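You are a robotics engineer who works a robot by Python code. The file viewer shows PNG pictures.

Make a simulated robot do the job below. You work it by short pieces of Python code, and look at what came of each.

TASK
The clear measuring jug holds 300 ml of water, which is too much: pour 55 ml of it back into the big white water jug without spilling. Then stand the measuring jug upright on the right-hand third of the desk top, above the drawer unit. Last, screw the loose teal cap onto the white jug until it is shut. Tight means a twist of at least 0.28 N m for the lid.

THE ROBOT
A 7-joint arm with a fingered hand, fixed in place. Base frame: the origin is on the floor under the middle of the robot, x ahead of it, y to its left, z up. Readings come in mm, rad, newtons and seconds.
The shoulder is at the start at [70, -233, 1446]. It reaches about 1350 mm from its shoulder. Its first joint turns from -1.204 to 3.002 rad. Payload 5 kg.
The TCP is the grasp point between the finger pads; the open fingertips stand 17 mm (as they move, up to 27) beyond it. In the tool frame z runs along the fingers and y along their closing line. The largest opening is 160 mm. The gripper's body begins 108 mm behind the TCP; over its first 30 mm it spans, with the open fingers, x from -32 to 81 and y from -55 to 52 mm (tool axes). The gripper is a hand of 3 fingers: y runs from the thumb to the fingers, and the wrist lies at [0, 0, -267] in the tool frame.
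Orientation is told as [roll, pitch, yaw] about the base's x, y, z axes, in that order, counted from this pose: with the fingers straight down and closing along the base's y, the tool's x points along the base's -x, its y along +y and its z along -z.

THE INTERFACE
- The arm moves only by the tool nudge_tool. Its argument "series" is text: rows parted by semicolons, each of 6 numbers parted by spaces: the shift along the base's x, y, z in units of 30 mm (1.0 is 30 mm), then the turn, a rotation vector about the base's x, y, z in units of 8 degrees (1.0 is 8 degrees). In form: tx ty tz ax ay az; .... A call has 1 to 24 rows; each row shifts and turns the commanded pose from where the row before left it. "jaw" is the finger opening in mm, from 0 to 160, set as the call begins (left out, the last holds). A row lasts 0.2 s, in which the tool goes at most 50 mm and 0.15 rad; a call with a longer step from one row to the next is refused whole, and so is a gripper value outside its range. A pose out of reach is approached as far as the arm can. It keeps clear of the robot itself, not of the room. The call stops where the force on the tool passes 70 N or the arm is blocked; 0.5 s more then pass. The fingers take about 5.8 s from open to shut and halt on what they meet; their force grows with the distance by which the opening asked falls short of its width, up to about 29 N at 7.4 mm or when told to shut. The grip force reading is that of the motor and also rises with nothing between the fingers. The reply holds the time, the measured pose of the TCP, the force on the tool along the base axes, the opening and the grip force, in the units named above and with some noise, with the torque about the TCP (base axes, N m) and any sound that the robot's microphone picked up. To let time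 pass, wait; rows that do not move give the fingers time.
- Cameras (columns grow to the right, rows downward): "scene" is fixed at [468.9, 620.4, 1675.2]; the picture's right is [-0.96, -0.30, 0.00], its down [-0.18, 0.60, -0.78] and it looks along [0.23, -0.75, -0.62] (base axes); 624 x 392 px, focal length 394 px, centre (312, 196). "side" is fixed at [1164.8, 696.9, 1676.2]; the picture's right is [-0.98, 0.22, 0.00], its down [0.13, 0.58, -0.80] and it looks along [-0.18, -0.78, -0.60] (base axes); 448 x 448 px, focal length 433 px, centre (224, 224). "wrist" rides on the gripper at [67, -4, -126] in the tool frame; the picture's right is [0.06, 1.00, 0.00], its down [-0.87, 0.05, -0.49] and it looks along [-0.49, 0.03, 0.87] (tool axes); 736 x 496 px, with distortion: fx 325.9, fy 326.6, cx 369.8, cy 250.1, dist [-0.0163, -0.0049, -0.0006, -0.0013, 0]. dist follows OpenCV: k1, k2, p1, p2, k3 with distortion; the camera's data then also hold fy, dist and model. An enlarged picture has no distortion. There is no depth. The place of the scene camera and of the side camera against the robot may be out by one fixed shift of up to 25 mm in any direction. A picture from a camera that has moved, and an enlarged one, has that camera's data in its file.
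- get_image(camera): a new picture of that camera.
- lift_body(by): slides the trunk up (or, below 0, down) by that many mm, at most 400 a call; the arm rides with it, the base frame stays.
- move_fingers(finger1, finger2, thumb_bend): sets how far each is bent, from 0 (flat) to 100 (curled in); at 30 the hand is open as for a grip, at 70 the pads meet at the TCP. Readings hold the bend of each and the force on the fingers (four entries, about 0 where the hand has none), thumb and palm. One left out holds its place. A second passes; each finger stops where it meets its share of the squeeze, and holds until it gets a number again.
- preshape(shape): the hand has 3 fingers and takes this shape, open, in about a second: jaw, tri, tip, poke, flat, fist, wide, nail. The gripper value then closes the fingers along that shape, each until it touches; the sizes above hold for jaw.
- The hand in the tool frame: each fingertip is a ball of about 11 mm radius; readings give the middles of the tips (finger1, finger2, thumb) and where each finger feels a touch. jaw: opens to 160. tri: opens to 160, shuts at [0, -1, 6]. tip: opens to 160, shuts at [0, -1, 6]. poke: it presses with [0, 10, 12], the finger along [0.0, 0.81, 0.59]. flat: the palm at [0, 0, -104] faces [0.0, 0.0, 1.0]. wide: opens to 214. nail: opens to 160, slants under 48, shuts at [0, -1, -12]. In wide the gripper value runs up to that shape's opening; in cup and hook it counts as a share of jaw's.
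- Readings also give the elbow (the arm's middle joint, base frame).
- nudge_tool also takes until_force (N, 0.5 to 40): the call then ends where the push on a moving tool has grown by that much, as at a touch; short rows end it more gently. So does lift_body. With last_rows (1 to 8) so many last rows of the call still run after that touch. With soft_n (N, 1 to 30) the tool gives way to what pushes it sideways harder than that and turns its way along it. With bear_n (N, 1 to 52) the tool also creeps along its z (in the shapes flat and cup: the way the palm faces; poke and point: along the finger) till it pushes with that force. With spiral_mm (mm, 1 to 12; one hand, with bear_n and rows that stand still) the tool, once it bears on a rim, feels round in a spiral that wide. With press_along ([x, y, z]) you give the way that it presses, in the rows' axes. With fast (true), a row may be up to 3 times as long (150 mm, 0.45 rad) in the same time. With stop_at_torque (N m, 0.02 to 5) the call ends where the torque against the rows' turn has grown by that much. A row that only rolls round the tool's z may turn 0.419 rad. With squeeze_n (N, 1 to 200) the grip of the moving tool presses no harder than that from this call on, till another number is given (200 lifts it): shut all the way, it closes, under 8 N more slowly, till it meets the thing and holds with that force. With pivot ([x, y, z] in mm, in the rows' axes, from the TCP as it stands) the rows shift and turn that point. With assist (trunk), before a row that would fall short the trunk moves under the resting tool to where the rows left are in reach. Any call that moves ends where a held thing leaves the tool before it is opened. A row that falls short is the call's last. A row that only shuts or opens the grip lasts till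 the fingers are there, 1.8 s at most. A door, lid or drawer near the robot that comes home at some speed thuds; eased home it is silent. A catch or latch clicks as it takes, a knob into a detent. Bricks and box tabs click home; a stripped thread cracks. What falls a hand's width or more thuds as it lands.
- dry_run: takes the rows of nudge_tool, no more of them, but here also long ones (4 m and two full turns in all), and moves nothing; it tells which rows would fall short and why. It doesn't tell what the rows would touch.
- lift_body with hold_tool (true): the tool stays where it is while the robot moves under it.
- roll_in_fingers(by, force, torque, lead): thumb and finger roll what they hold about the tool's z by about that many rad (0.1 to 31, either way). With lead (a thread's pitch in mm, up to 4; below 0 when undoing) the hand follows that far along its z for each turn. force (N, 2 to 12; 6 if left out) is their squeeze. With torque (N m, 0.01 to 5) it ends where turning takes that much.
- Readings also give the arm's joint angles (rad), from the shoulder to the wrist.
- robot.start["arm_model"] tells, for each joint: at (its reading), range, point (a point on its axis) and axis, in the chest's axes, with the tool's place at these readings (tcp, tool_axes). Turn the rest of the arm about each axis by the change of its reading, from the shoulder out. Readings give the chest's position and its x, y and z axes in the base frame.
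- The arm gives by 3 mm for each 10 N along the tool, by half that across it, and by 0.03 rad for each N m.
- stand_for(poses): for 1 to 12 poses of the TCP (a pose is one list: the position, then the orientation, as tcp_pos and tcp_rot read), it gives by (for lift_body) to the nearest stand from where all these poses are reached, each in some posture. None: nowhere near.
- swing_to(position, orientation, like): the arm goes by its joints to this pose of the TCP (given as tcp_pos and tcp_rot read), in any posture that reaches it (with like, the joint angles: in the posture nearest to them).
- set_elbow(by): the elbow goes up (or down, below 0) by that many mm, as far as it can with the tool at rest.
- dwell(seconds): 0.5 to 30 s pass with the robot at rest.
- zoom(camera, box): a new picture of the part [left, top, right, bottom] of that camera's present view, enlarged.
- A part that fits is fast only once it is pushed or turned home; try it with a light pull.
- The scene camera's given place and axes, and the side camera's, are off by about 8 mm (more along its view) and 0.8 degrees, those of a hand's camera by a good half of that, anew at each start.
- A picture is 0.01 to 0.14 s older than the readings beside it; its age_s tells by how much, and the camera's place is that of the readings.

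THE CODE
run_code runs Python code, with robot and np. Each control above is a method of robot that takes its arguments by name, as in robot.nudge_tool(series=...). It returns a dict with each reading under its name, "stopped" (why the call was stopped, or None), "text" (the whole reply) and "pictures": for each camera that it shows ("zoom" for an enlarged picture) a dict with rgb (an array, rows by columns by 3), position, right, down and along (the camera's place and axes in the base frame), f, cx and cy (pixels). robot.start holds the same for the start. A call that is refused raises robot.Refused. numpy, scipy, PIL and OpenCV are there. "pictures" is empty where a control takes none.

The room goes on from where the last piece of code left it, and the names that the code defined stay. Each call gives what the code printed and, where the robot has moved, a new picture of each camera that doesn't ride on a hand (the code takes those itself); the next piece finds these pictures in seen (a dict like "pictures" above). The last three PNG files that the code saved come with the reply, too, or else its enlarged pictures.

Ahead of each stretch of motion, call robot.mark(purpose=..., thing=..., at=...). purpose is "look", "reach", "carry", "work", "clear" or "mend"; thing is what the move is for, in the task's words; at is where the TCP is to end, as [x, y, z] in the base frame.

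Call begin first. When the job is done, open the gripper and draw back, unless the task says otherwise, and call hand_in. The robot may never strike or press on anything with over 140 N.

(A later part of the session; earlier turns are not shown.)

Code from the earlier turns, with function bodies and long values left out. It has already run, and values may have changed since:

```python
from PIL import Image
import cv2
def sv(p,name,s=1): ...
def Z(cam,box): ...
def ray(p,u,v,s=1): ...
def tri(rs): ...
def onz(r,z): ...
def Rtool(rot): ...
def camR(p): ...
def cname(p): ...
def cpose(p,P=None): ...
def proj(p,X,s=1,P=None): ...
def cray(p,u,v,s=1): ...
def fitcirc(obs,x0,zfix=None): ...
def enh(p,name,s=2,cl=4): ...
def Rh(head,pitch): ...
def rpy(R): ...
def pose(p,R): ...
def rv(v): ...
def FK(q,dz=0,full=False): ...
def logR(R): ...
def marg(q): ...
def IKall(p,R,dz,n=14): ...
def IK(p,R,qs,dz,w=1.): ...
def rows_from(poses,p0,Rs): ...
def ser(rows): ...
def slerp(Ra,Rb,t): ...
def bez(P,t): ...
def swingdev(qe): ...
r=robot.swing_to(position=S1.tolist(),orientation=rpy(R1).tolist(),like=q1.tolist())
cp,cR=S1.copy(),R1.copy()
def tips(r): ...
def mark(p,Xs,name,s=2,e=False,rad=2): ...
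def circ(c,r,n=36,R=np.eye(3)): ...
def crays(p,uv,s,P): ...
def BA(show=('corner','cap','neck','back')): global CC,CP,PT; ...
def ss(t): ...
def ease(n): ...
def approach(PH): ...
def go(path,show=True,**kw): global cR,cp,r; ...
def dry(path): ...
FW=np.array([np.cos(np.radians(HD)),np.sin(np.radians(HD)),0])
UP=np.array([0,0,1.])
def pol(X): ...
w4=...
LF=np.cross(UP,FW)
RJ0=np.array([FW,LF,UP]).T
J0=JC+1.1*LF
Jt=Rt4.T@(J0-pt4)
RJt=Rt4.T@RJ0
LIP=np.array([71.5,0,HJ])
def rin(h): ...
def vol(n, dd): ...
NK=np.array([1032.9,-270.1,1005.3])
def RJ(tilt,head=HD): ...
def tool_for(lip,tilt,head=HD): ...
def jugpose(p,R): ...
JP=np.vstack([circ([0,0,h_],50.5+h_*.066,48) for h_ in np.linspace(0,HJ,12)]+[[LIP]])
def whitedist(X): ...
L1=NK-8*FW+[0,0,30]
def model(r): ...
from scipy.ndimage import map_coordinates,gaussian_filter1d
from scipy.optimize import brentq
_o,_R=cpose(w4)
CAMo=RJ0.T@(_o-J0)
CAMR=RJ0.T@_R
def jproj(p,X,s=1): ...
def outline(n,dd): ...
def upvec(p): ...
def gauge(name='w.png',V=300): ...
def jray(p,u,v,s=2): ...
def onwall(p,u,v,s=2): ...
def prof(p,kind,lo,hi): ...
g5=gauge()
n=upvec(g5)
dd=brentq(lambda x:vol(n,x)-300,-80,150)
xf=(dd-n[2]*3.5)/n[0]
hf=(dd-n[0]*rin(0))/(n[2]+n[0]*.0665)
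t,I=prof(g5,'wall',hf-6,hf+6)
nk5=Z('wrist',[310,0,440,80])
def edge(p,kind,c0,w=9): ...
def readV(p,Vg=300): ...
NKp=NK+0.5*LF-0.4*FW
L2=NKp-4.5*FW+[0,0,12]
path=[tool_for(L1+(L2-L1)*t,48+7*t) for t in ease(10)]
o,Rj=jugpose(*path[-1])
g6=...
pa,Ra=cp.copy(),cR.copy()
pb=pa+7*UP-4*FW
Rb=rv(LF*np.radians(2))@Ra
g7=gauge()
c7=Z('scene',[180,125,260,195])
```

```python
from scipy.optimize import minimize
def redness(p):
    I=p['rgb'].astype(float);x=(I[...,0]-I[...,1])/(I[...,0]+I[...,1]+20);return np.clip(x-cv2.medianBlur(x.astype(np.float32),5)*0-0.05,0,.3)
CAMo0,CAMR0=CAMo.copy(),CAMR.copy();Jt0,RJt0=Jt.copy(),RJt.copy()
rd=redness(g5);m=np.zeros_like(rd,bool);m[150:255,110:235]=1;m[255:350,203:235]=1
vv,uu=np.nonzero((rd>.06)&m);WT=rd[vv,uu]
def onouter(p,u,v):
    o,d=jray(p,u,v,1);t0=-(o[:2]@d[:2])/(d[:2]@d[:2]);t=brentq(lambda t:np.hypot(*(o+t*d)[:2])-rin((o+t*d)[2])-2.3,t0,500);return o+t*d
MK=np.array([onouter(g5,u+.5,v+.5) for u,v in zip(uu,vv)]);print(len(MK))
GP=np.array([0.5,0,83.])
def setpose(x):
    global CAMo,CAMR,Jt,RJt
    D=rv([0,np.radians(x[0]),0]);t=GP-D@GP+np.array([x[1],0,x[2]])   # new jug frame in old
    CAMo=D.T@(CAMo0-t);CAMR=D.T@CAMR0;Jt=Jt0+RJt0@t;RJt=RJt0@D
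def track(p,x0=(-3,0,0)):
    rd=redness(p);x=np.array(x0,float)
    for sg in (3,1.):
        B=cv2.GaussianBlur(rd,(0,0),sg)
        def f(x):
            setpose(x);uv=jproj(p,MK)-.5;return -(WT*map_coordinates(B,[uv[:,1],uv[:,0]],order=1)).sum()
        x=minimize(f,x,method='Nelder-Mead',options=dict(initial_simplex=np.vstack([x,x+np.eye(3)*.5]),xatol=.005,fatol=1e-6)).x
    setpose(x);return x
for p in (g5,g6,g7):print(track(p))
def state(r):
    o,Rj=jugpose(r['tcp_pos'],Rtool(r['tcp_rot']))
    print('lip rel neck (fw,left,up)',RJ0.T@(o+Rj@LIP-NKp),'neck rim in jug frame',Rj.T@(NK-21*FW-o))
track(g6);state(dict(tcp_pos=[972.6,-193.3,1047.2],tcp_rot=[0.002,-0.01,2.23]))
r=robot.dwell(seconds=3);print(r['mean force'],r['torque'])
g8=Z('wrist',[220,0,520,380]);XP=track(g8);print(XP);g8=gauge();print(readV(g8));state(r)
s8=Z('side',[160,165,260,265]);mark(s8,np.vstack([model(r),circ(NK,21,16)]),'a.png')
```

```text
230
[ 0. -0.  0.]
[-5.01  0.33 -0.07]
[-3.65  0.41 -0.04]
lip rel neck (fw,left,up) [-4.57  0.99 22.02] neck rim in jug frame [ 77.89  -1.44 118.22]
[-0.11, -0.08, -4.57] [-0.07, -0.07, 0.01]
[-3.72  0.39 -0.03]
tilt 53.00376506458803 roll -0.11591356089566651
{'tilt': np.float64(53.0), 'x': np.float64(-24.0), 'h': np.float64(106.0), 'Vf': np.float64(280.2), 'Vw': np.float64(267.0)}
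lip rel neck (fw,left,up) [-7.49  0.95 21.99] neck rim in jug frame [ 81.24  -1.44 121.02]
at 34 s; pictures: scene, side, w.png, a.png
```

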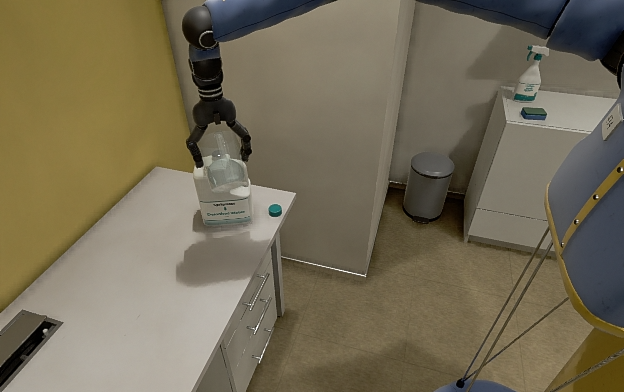

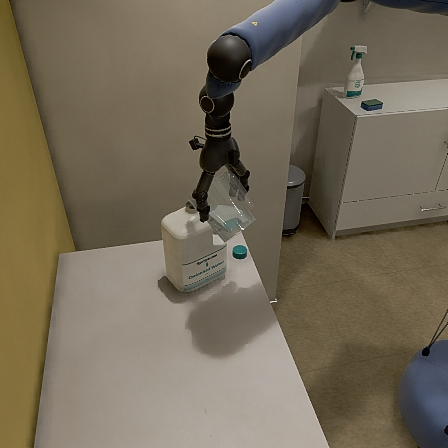

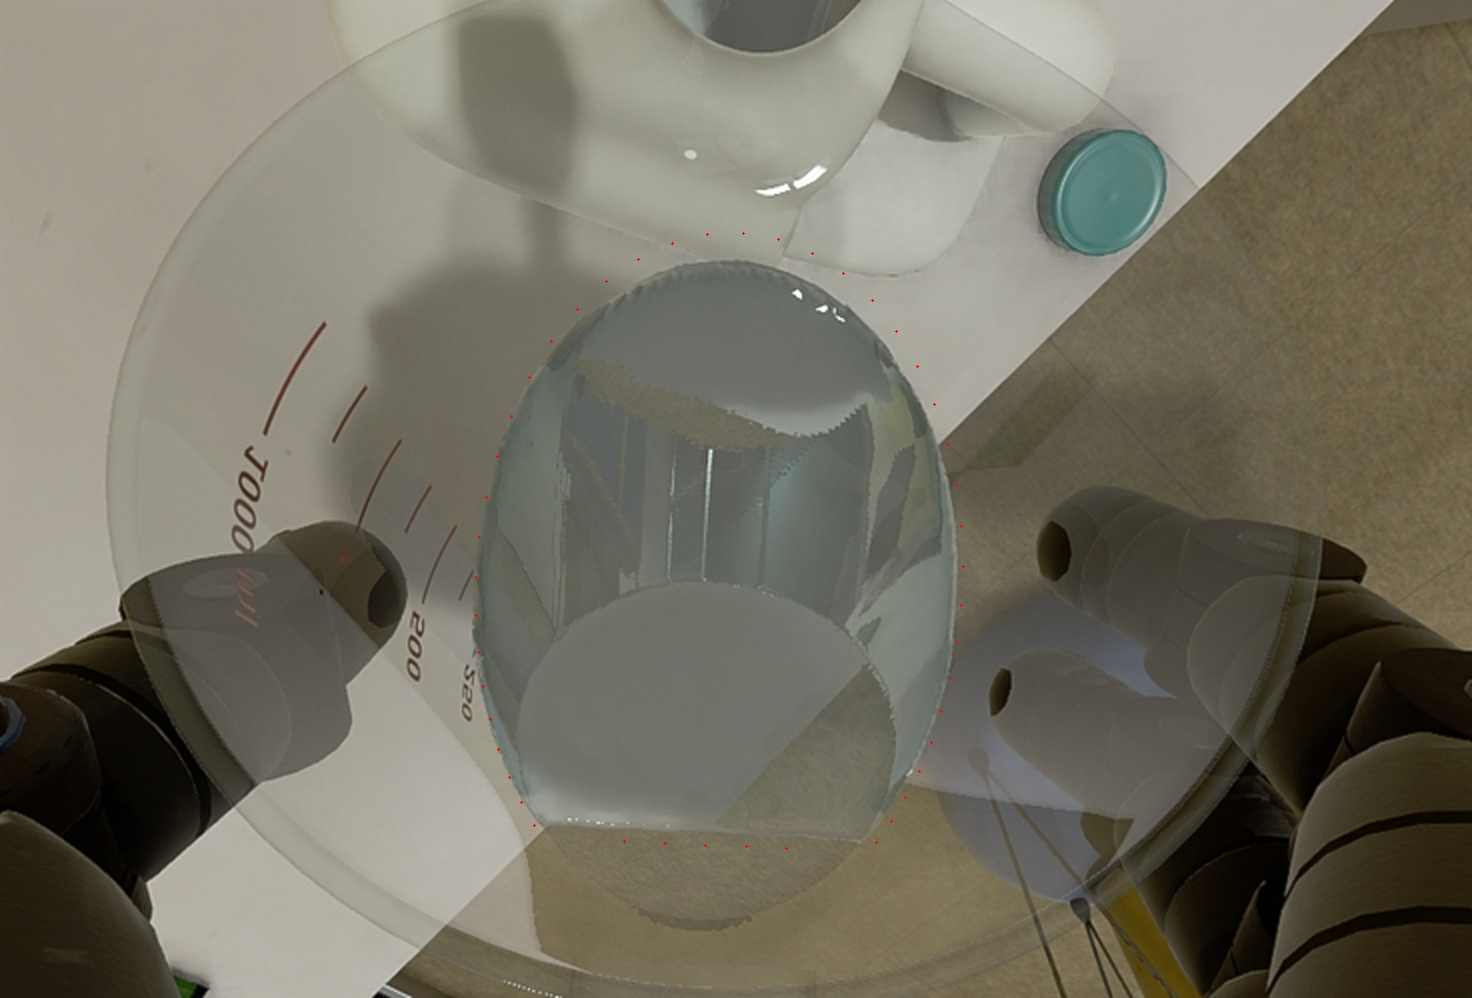

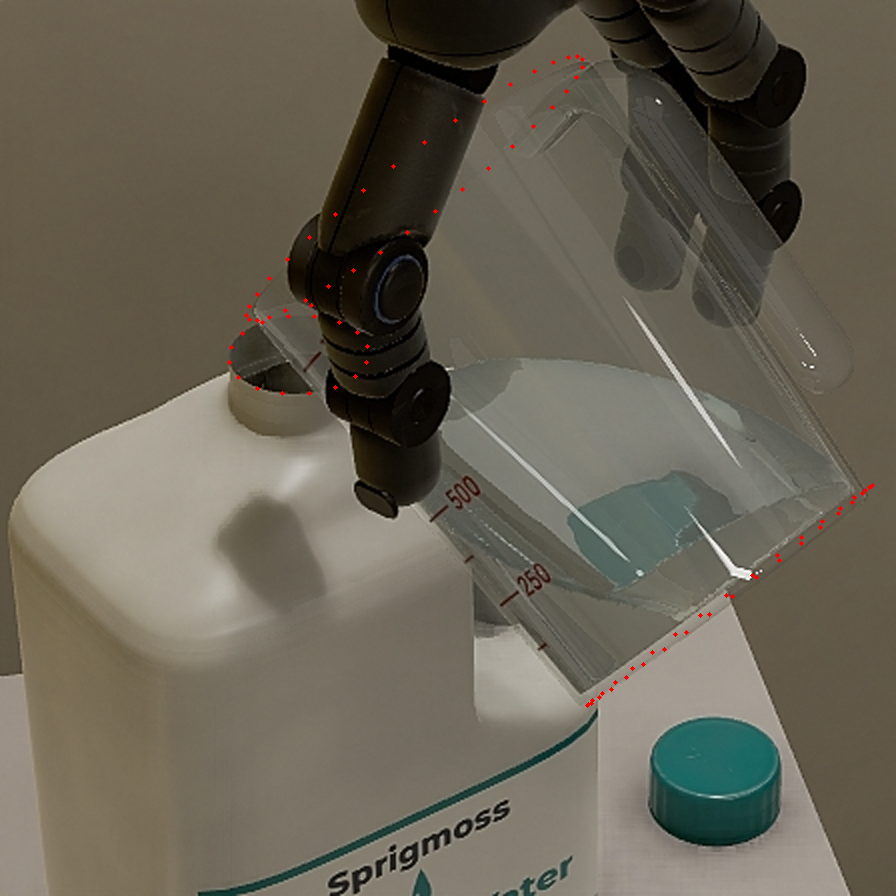

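```python
sv(Z('wrist',[290,0,460,150]),'w.png',2);sv(Z('scene',[150,130,300,290]),'a.png',2);sv(Z('side',[175,185,260,260]),'b.png',2)
```

```text
at 34 s; pictures: w.png, a.png, b.png
```

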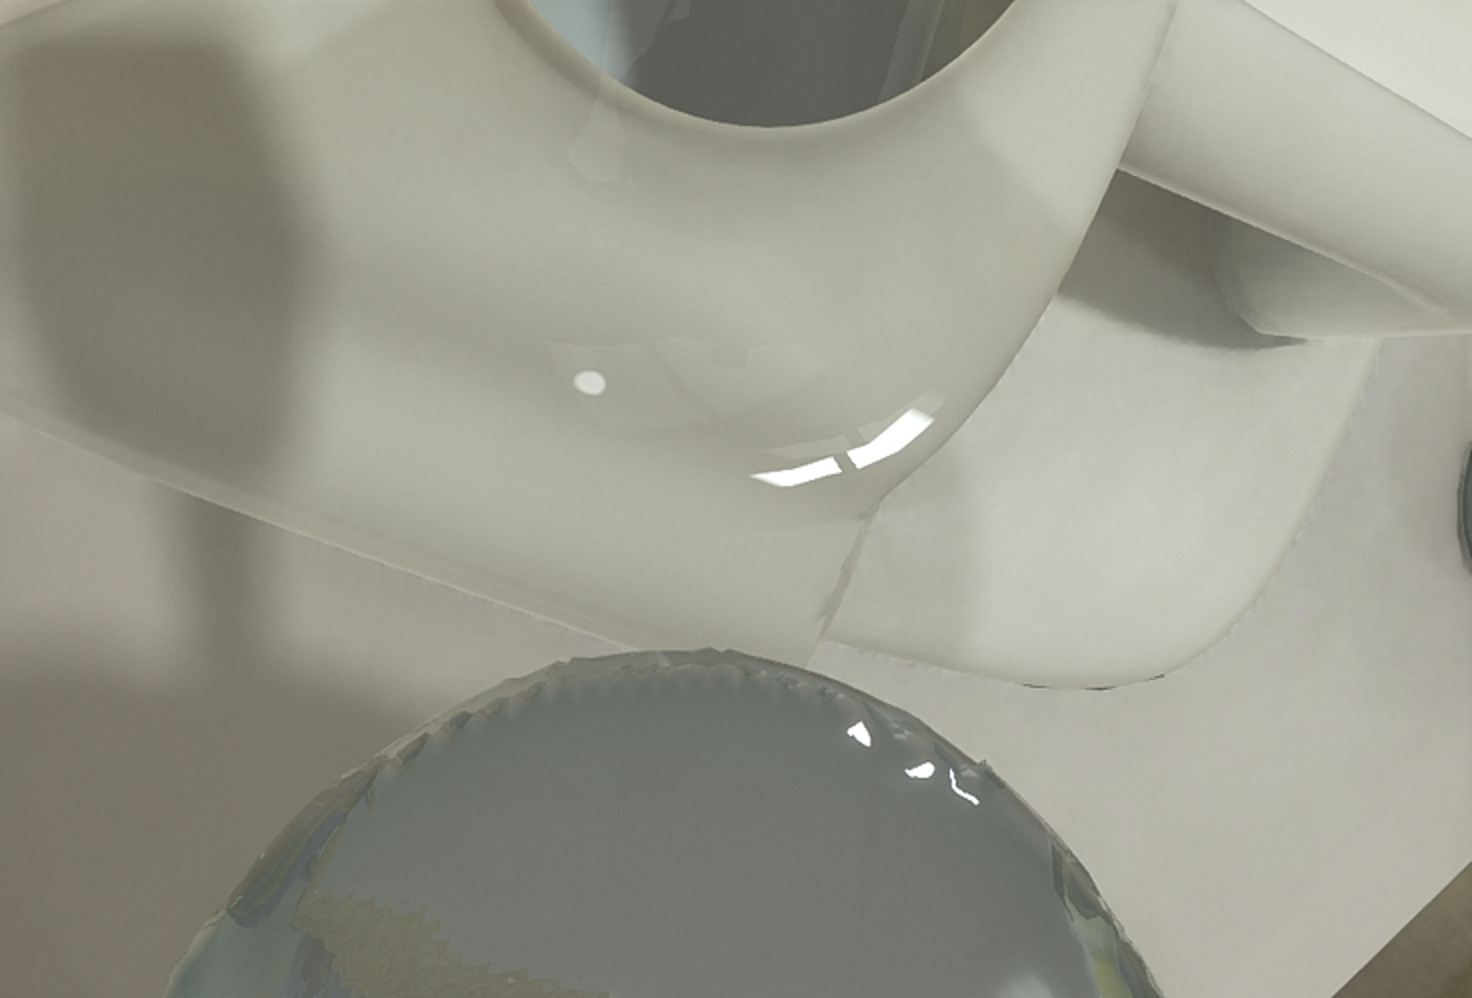

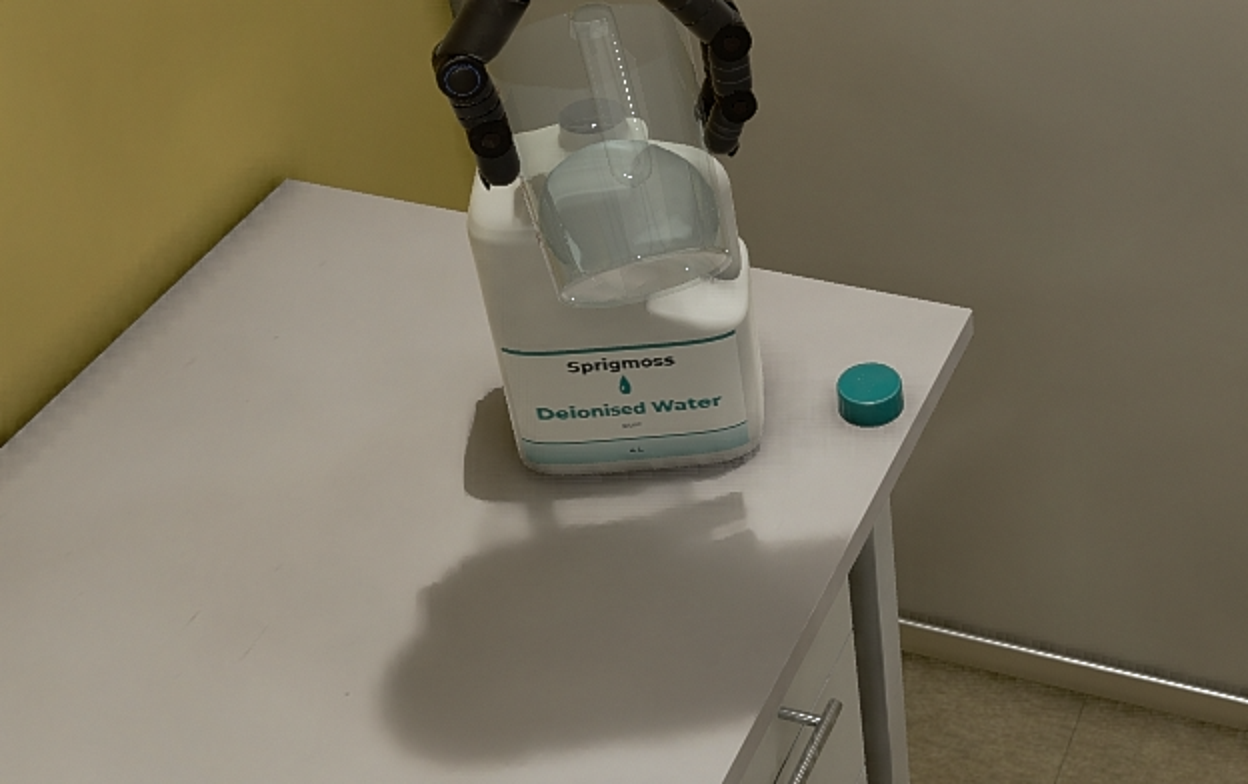

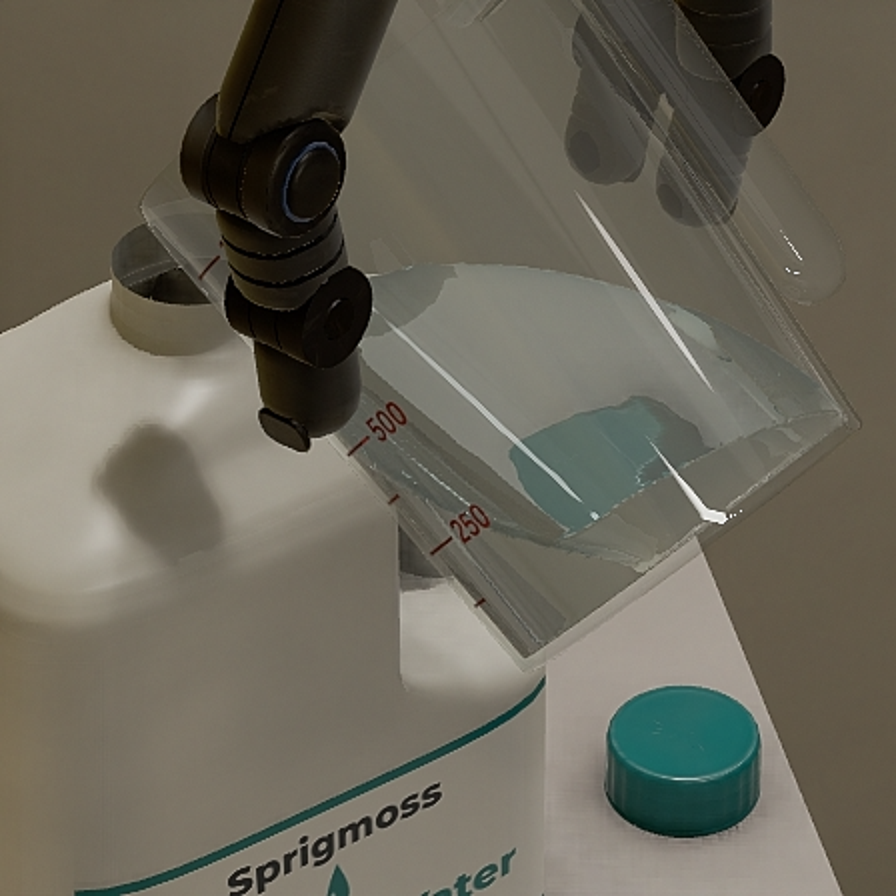

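```python
import time
def lipat(tl,a_=5.,rad=82.):
    t=np.radians(tl);H=(rad-71.5+(21-a_)*np.cos(t))/np.sin(t)
    return NKp-a_*FW-0.7*LF+[0,0,H]
def look(V=300,name='w.png'):
    global XP
    p=Z('wrist',[220,0,520,380]);XP=track(p,XP);n=upvec(p)
    dd=brentq(lambda x:vol(n,x)-V,-80,150)
    im=np.ascontiguousarray(cv2.resize(p['rgb'],None,fx=2,fy=2,interpolation=cv2.INTER_CUBIC))
    for u,v in jproj(p,outline(n,dd),2):cv2.circle(im,(int(round(u)),int(round(v))),1,(255,0,0),-1)
    if name:Image.fromarray(im).save(name)
    print(XP,read2(p));return p
def read2(p):
    n=upvec(p);t,I=prof(p,'floor',-38,5);c_=gaussian_filter1d(I[:,2]/I[:,0],3);x=t[np.argmax(np.gradient(c_))]
    t,I=prof(p,'wall',85,150);h_=t[np.argmax(np.gradient(gaussian_filter1d(I[:,0],4)))]
    return [round(float(v),2) for v in (np.degrees(np.arctan2(-n[0],n[2])),x,h_,vol(n,n@[x,0,3.5]),vol(n,n@[rin(h_),0,h_]))]
for p in (g5,g6,g7,g8):print(track(p),read2(p))
pa,Ra=cp.copy(),cR.copy();pb,Rb=tool_for(lipat(57),57)
robot.mark(purpose='work',thing='pour 55 ml from the measuring jug into the white water jug',at=tool_for(lipat(64),64)[0].round().tolist())
t0=time.time()
go([(pa+(pb-pa)*t,slerp(Ra,Rb,t)) for t in ease(10)]+[(pb,Rb)]*4);TL=57
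g9=look(280)
r=robot.dwell(seconds=12);print(r['t'],r['mean force'],r['torque']);F57=r['mean force']
g10=look(280);state(r)
sv(Z('scene',[180,125,260,195]),'a.png',2);sv(Z('side',[175,185,260,260]),'b.png',2);print(time.time()-t0)
```

```text
[ 0. -0.  0.] [47.99, -33.4, 97.6, 302.01, 279.4]
[-5.01  0.33 -0.07] [49.66, -27.1, 100.4, 269.26, 276.21]
[-3.65  0.41 -0.04] [53.07, -23.4, 106.2, 275.28, 267.14]
[-3.72  0.39 -0.03] [53.0, -23.2, 106.0, 272.78, 266.84]
t: 37.0
tcp_pos: [975.0, -194.5, 1060.4]
tcp_rot: [0.001, -0.114, 2.231]
ft_force: [-0.4, -0.8, -4.3]
mean force: [-0.28, -0.3, -4.67]
torque: [-0.08, -0.03, 0.01]
grip_width: 100.4
grip_force: 28.9
shape: jaw
bend: [44.0, 45.0, 45.0]
finger forces: [14.4, 13.4, 0.1, 0.0, 27.4, 0.0]
fingertips: [[15.1, 62.2, 5.8], [-15.0, 59.9, 7.3], [-0.5, -65.1, 5.1]]
touch: [[15.4, 54.3, 4.8], [-14.7, 53.0, 6.8], [1.8, -56.8, 5.6]]
joint angles: [1.754, 0.351, -2.072, 1.051, -1.258, 0.471, -1.513]
elbow: [601.0, -394.9, 1520.7]
joints allow a turn about the tool's z of: [4.538, -1.745]
trunk travel left (down, up): [-836.0, 104.0]
chest position: [9.1, -4.7, 1444.2]
chest axes: [[1.0, 0.0, -0.0064], [0.0, 1.0, 0.0033], [0.0064, -0.0033, 1.0]]
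err [1.74 1.66 0.54] [ 0.02 -0.18  0.31] stopped None
[-3.8   0.45 -0.04] [56.85, -18.2, 112.5, 271.4, 251.39]
49.1 [0.0, -0.1, -4.51] [-0.07, -0.04, 0.01]
[-2.92  0.16  0.19] [57.73, -17.1, 115.4, 271.38, 254.48]
lip rel neck (fw,left,up) [-5.56  2.18 22.66] neck rim in jug frame [ 82.6   -2.66 119.87]
46.54188060760498
at 49 s; pictures: scene, side, w.png, a.png, b.png
```

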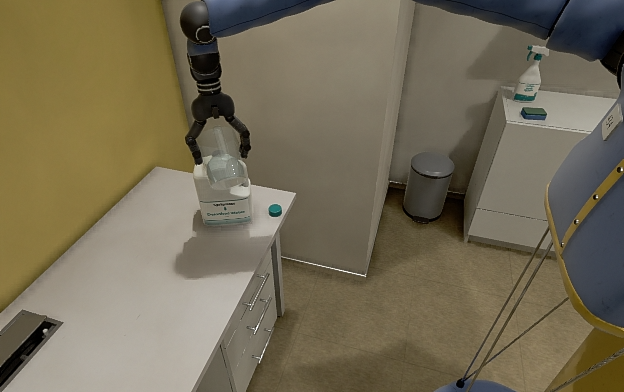

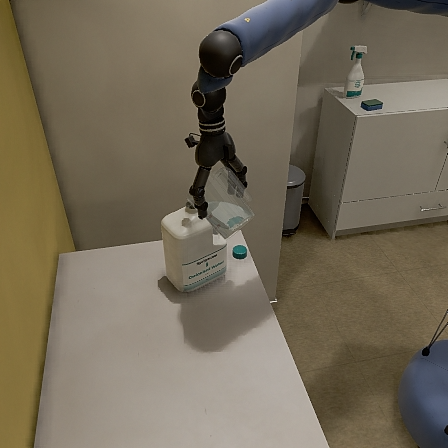

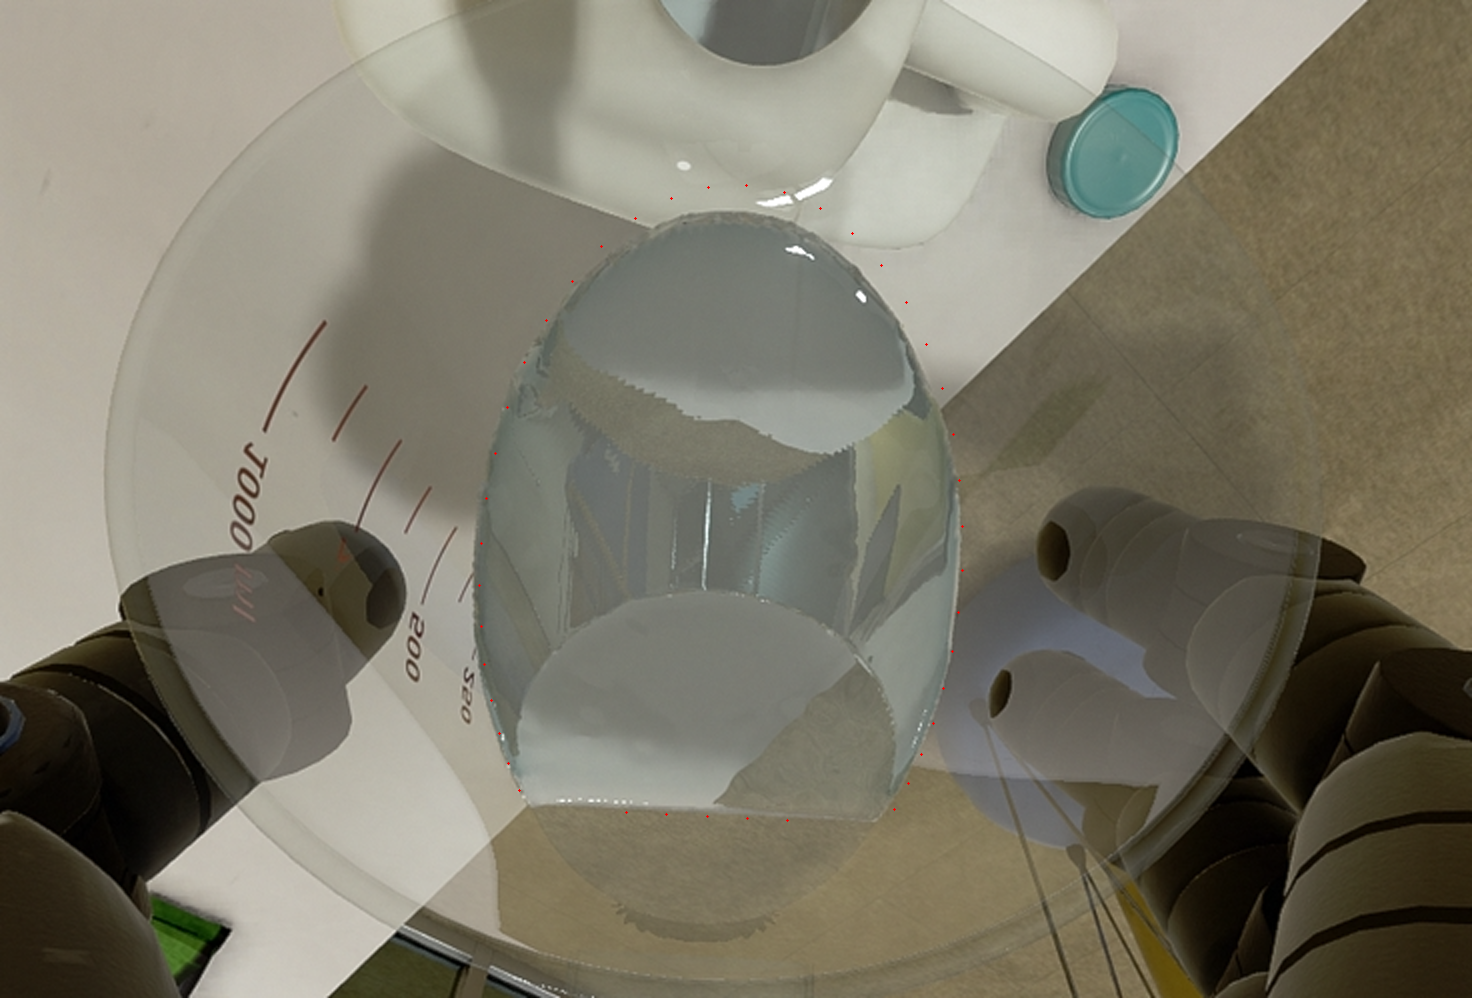

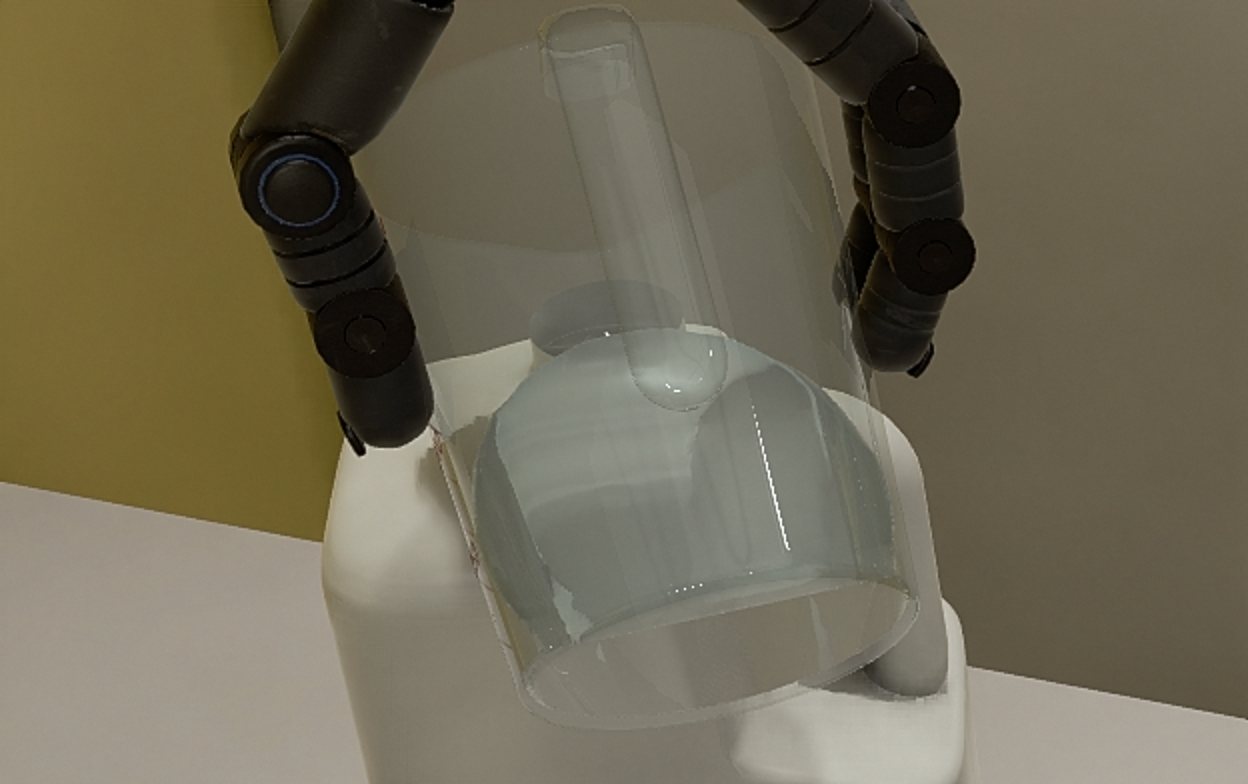

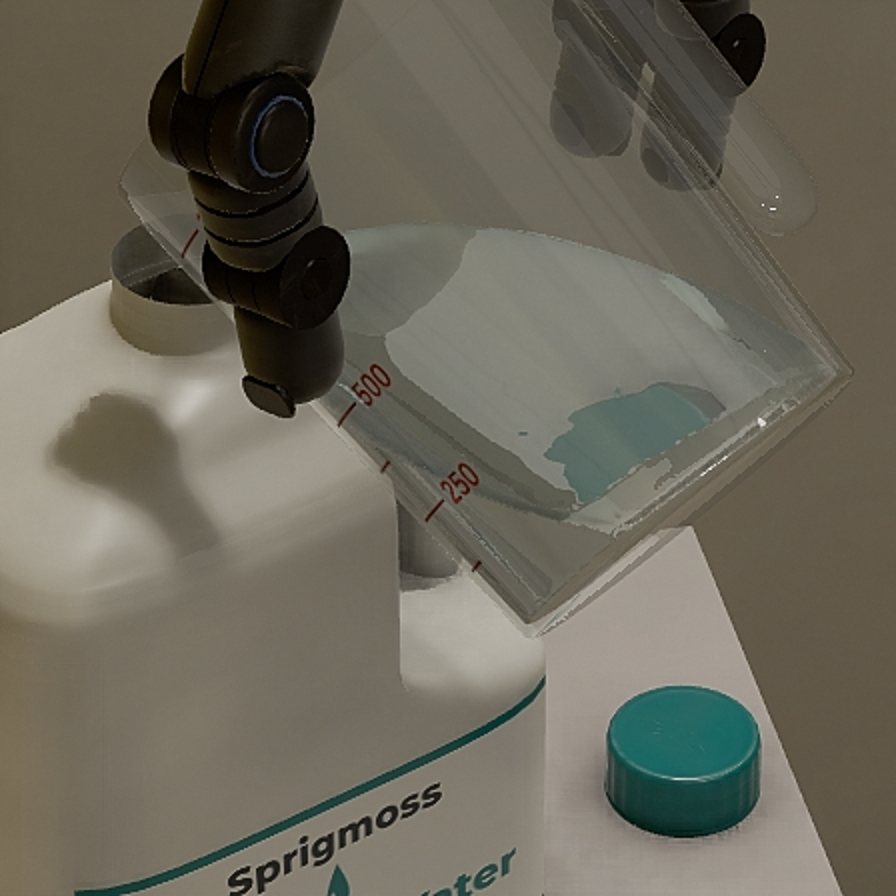

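```python
OFF=-1.3*LF
def lipat(tl,a_=5.,rad=82.):
    t=np.radians(tl);H=(rad-71.5+(21-a_)*np.cos(t))/np.sin(t)
    return NKp-a_*FW-0.7*LF+OFF+[0,0,H]
LOG=[]
def tiltto(tl,n=4,hold=0,**kw):
    global TL,cp,cR,r
    pa,Ra=cp.copy(),cR.copy();pb,Rb=tool_for(lipat(tl,**kw),tl)
    path=[(pa+(pb-pa)*t,slerp(Ra,Rb,t)) for t in np.linspace(0,1,n+1)[1:]]+[(pb,Rb)]*hold
    r=robot.nudge_tool(series=ser(rows_from(path,cp,cR)));cp,cR=pb,Rb;TL=tl
    print('t',r['t'],'F',r['ft_force'],r.get('mean force'),r['stopped'],[l for l in r['text'].split('\n') if 'sound' in l or 'hear' in l])
for tl in (59.2,60.2,61.0,61.8):
    tiltto(tl,4,2);gp=look(272);state(r);m_=read2(gp);LOG.append((r['t'],m_,gp))
    if m_[2]>133 or m_[3]<264:break
sv(Z('scene',[180,125,260,195]),'a.png',2);sv(Z('side',[165,175,240,250]),'b.png',2)
```

```text
t 50.4 F [0.3, 0.7, -4.5] [-0.31, 0.12, -4.04] None []
[-2.89  0.18  0.21] [59.28, -15.2, 117.9, 271.81, 245.08]
lip rel neck (fw,left,up) [-5.55 -0.08 20.68] neck rim in jug frame [ 81.56  -0.26 121.18]
t 52.4 F [0.9, -0.4, -5.6] [0.02, -0.05, -4.6] None []
[-2.88  0.16  0.21] [60.07, -14.1, 123.4, 270.63, 261.07]
lip rel neck (fw,left,up) [-5.85 -0.18 21.86] neck rim in jug frame [ 83.07  -0.3  121.  ]
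t 54.1 F [0.1, 0.3, -4.2] [-0.23, -0.29, -4.31] None []
[-2.81  0.12  0.23] [61.07, -12.6, 114.0, 268.07, 202.65]
lip rel neck (fw,left,up) [-5.8  -0.39 20.94] neck rim in jug frame [ 82.71  -0.05 121.64]
t 55.9 F [0.6, -0.8, -4.5] [-0.43, -0.07, -4.43] None []
[-2.76  0.11  0.23] [62.03, -11.5, 113.0, 269.04, 186.61]
lip rel neck (fw,left,up) [-5.3  -1.36 20.27] neck rim in jug frame [ 82.25   0.93 121.69]
at 58 s; pictures: scene, side, w.png, a.png, b.png
```

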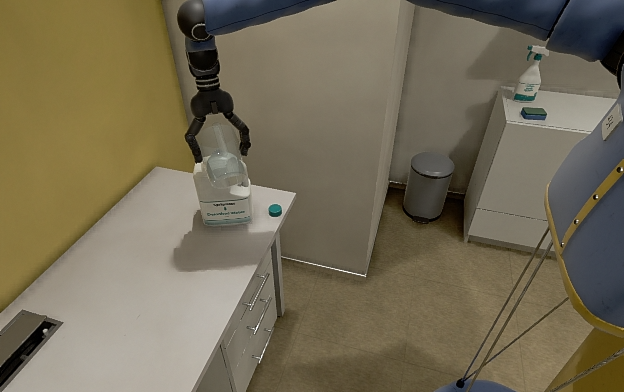

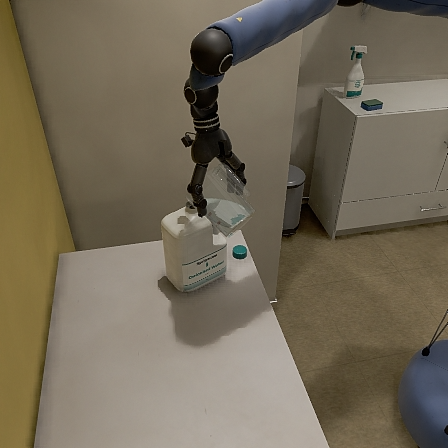

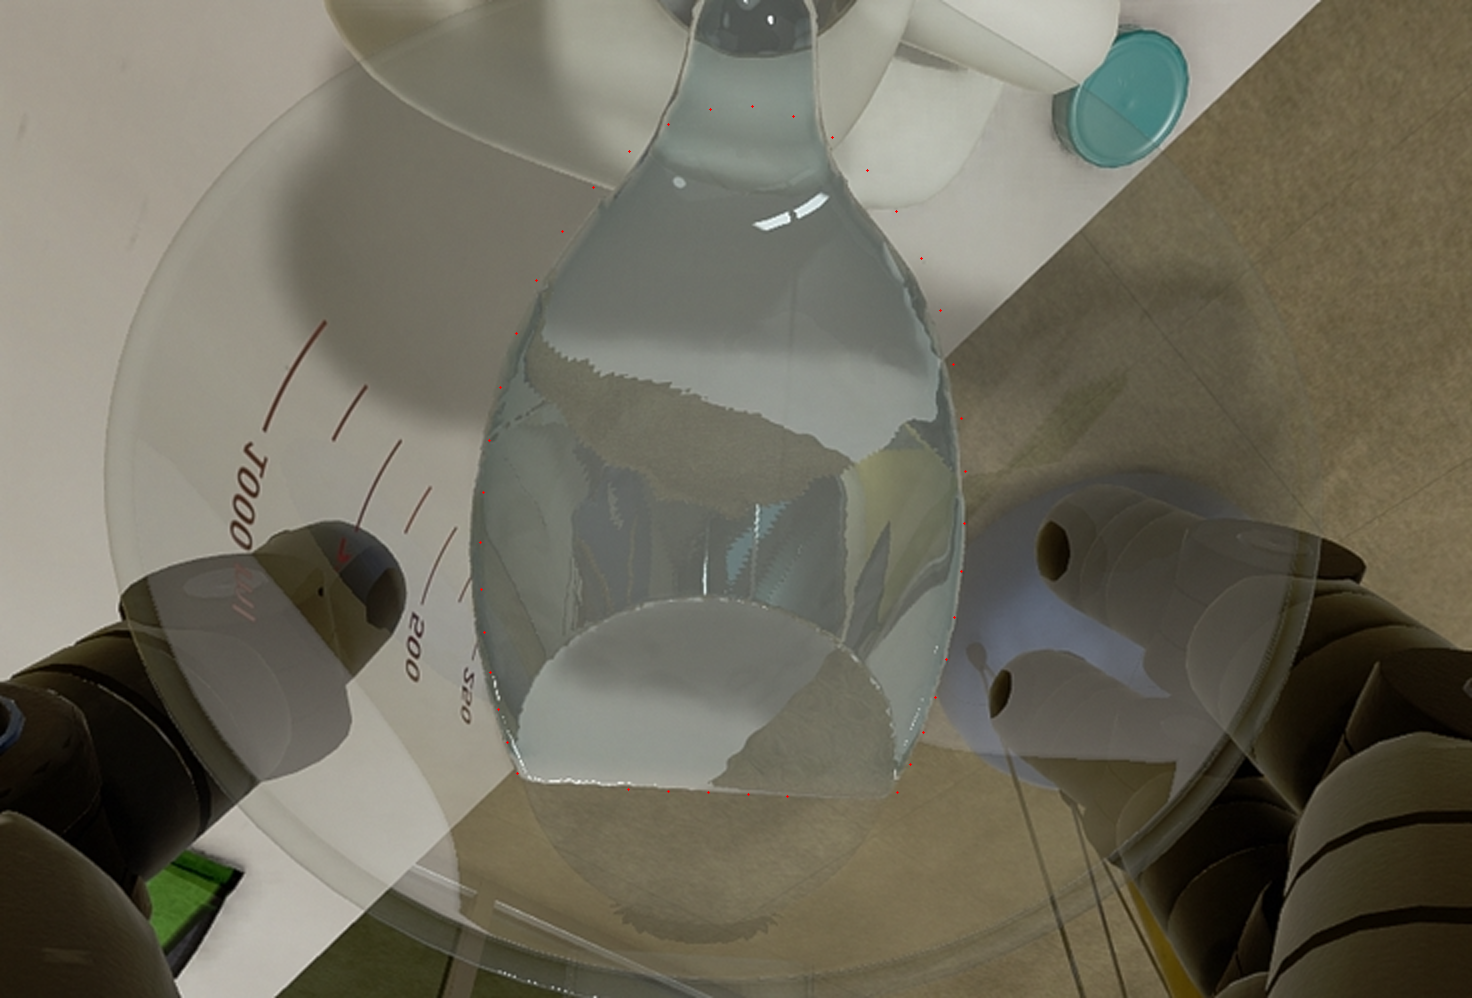

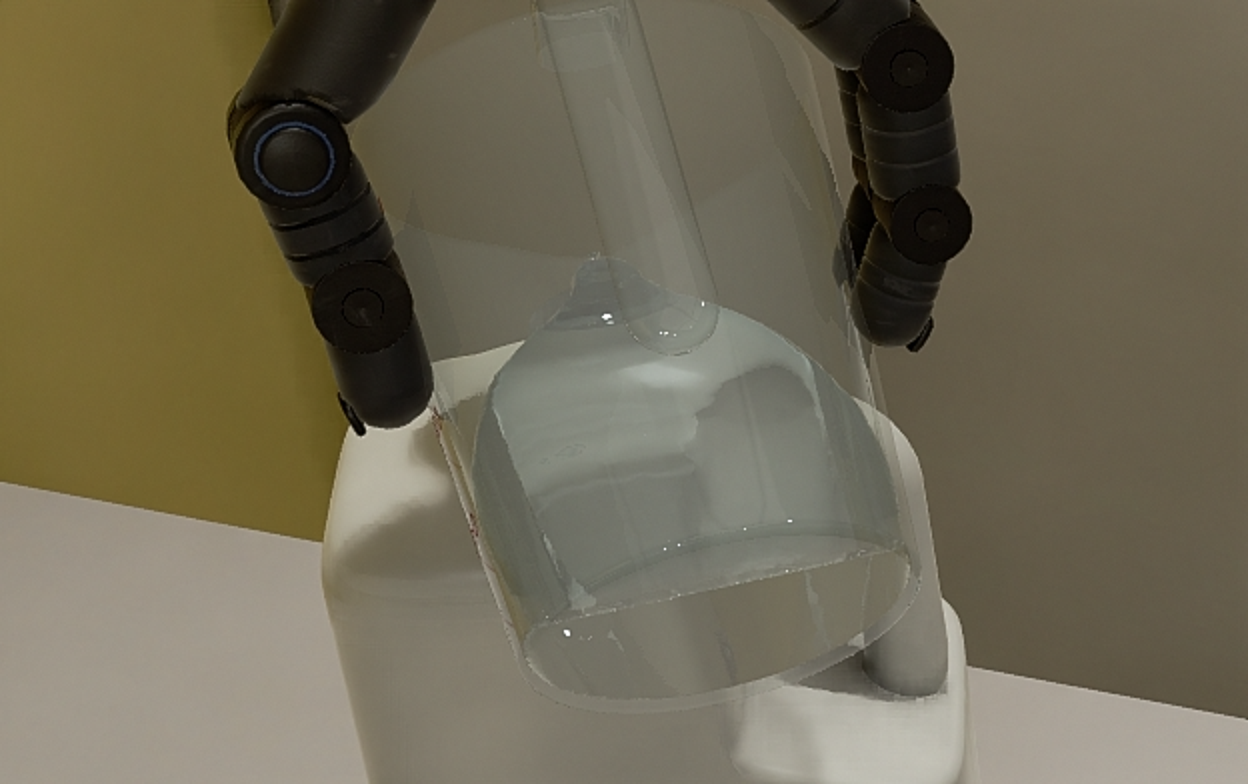

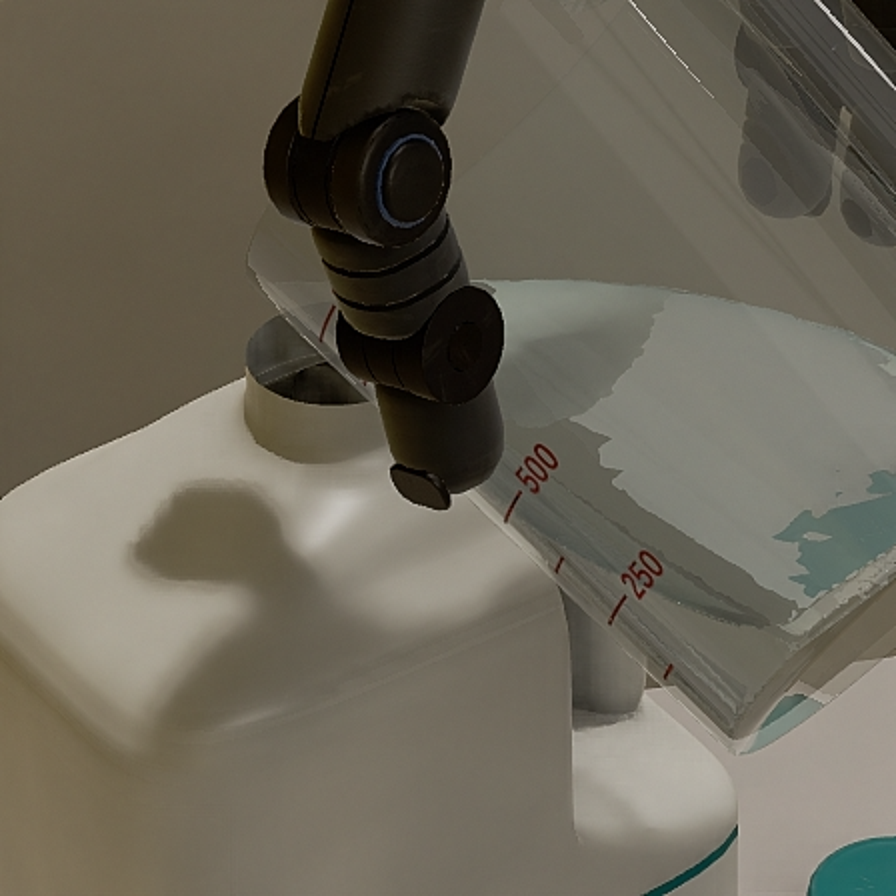

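```python
OFF=-0.5*LF
def quick():
    global XP
    z=robot.zoom(camera='wrist',box=[220,0,520,380]);p=z['pictures']['zoom'];XP=track(p,XP);m_=read2(p);LOG.append((r['t'],m_,p));print('   ',XP,m_);return m_
quick()
tiltto(63.0,4,0,a_=4.5);m_=quick()
sa=Z('side',[165,175,240,250])
for i in range(3):
    if m_[3]<228:break
    r=robot.dwell(seconds=.5);print(r['t']);m_=quick()
sb=Z('side',[165,175,240,250]);ca=Z('scene',[180,125,260,195])
if m_[3]<235:tiltto(59,3)
state(r)
Image.fromarray(np.hstack([enh(sa,None,3,2)[250:800,250:850],enh(sb,None,3,2)[250:800,250:850]])).save('b.png');enh(ca,'a.png',2,2);sv(LOG[-1][2],'w.png',2)
```

```text
[-2.76  0.1   0.24] [62.04, -10.8, 113.1, 261.87, 186.82]
t 61.8 F [-0.9, -0.4, -4.5] None None []
    [-2.76  0.11  0.23] [62.81, -9.7, 112.1, 260.3, 173.76]
62.9
    [-2.76  0.1   0.23] [62.8, -9.4, 112.2, 257.04, 174.21]
63.8
    [-2.75  0.1   0.24] [62.81, -9.0, 112.6, 252.92, 175.67]
64.7
    [-2.74  0.09  0.24] [62.82, -8.9, 112.5, 252.06, 175.11]
lip rel neck (fw,left,up) [-4.72 -0.76 19.87] neck rim in jug frame [ 82.02   0.11 121.54]
at 65 s; pictures: scene, side, b.png, a.png, w.png
```

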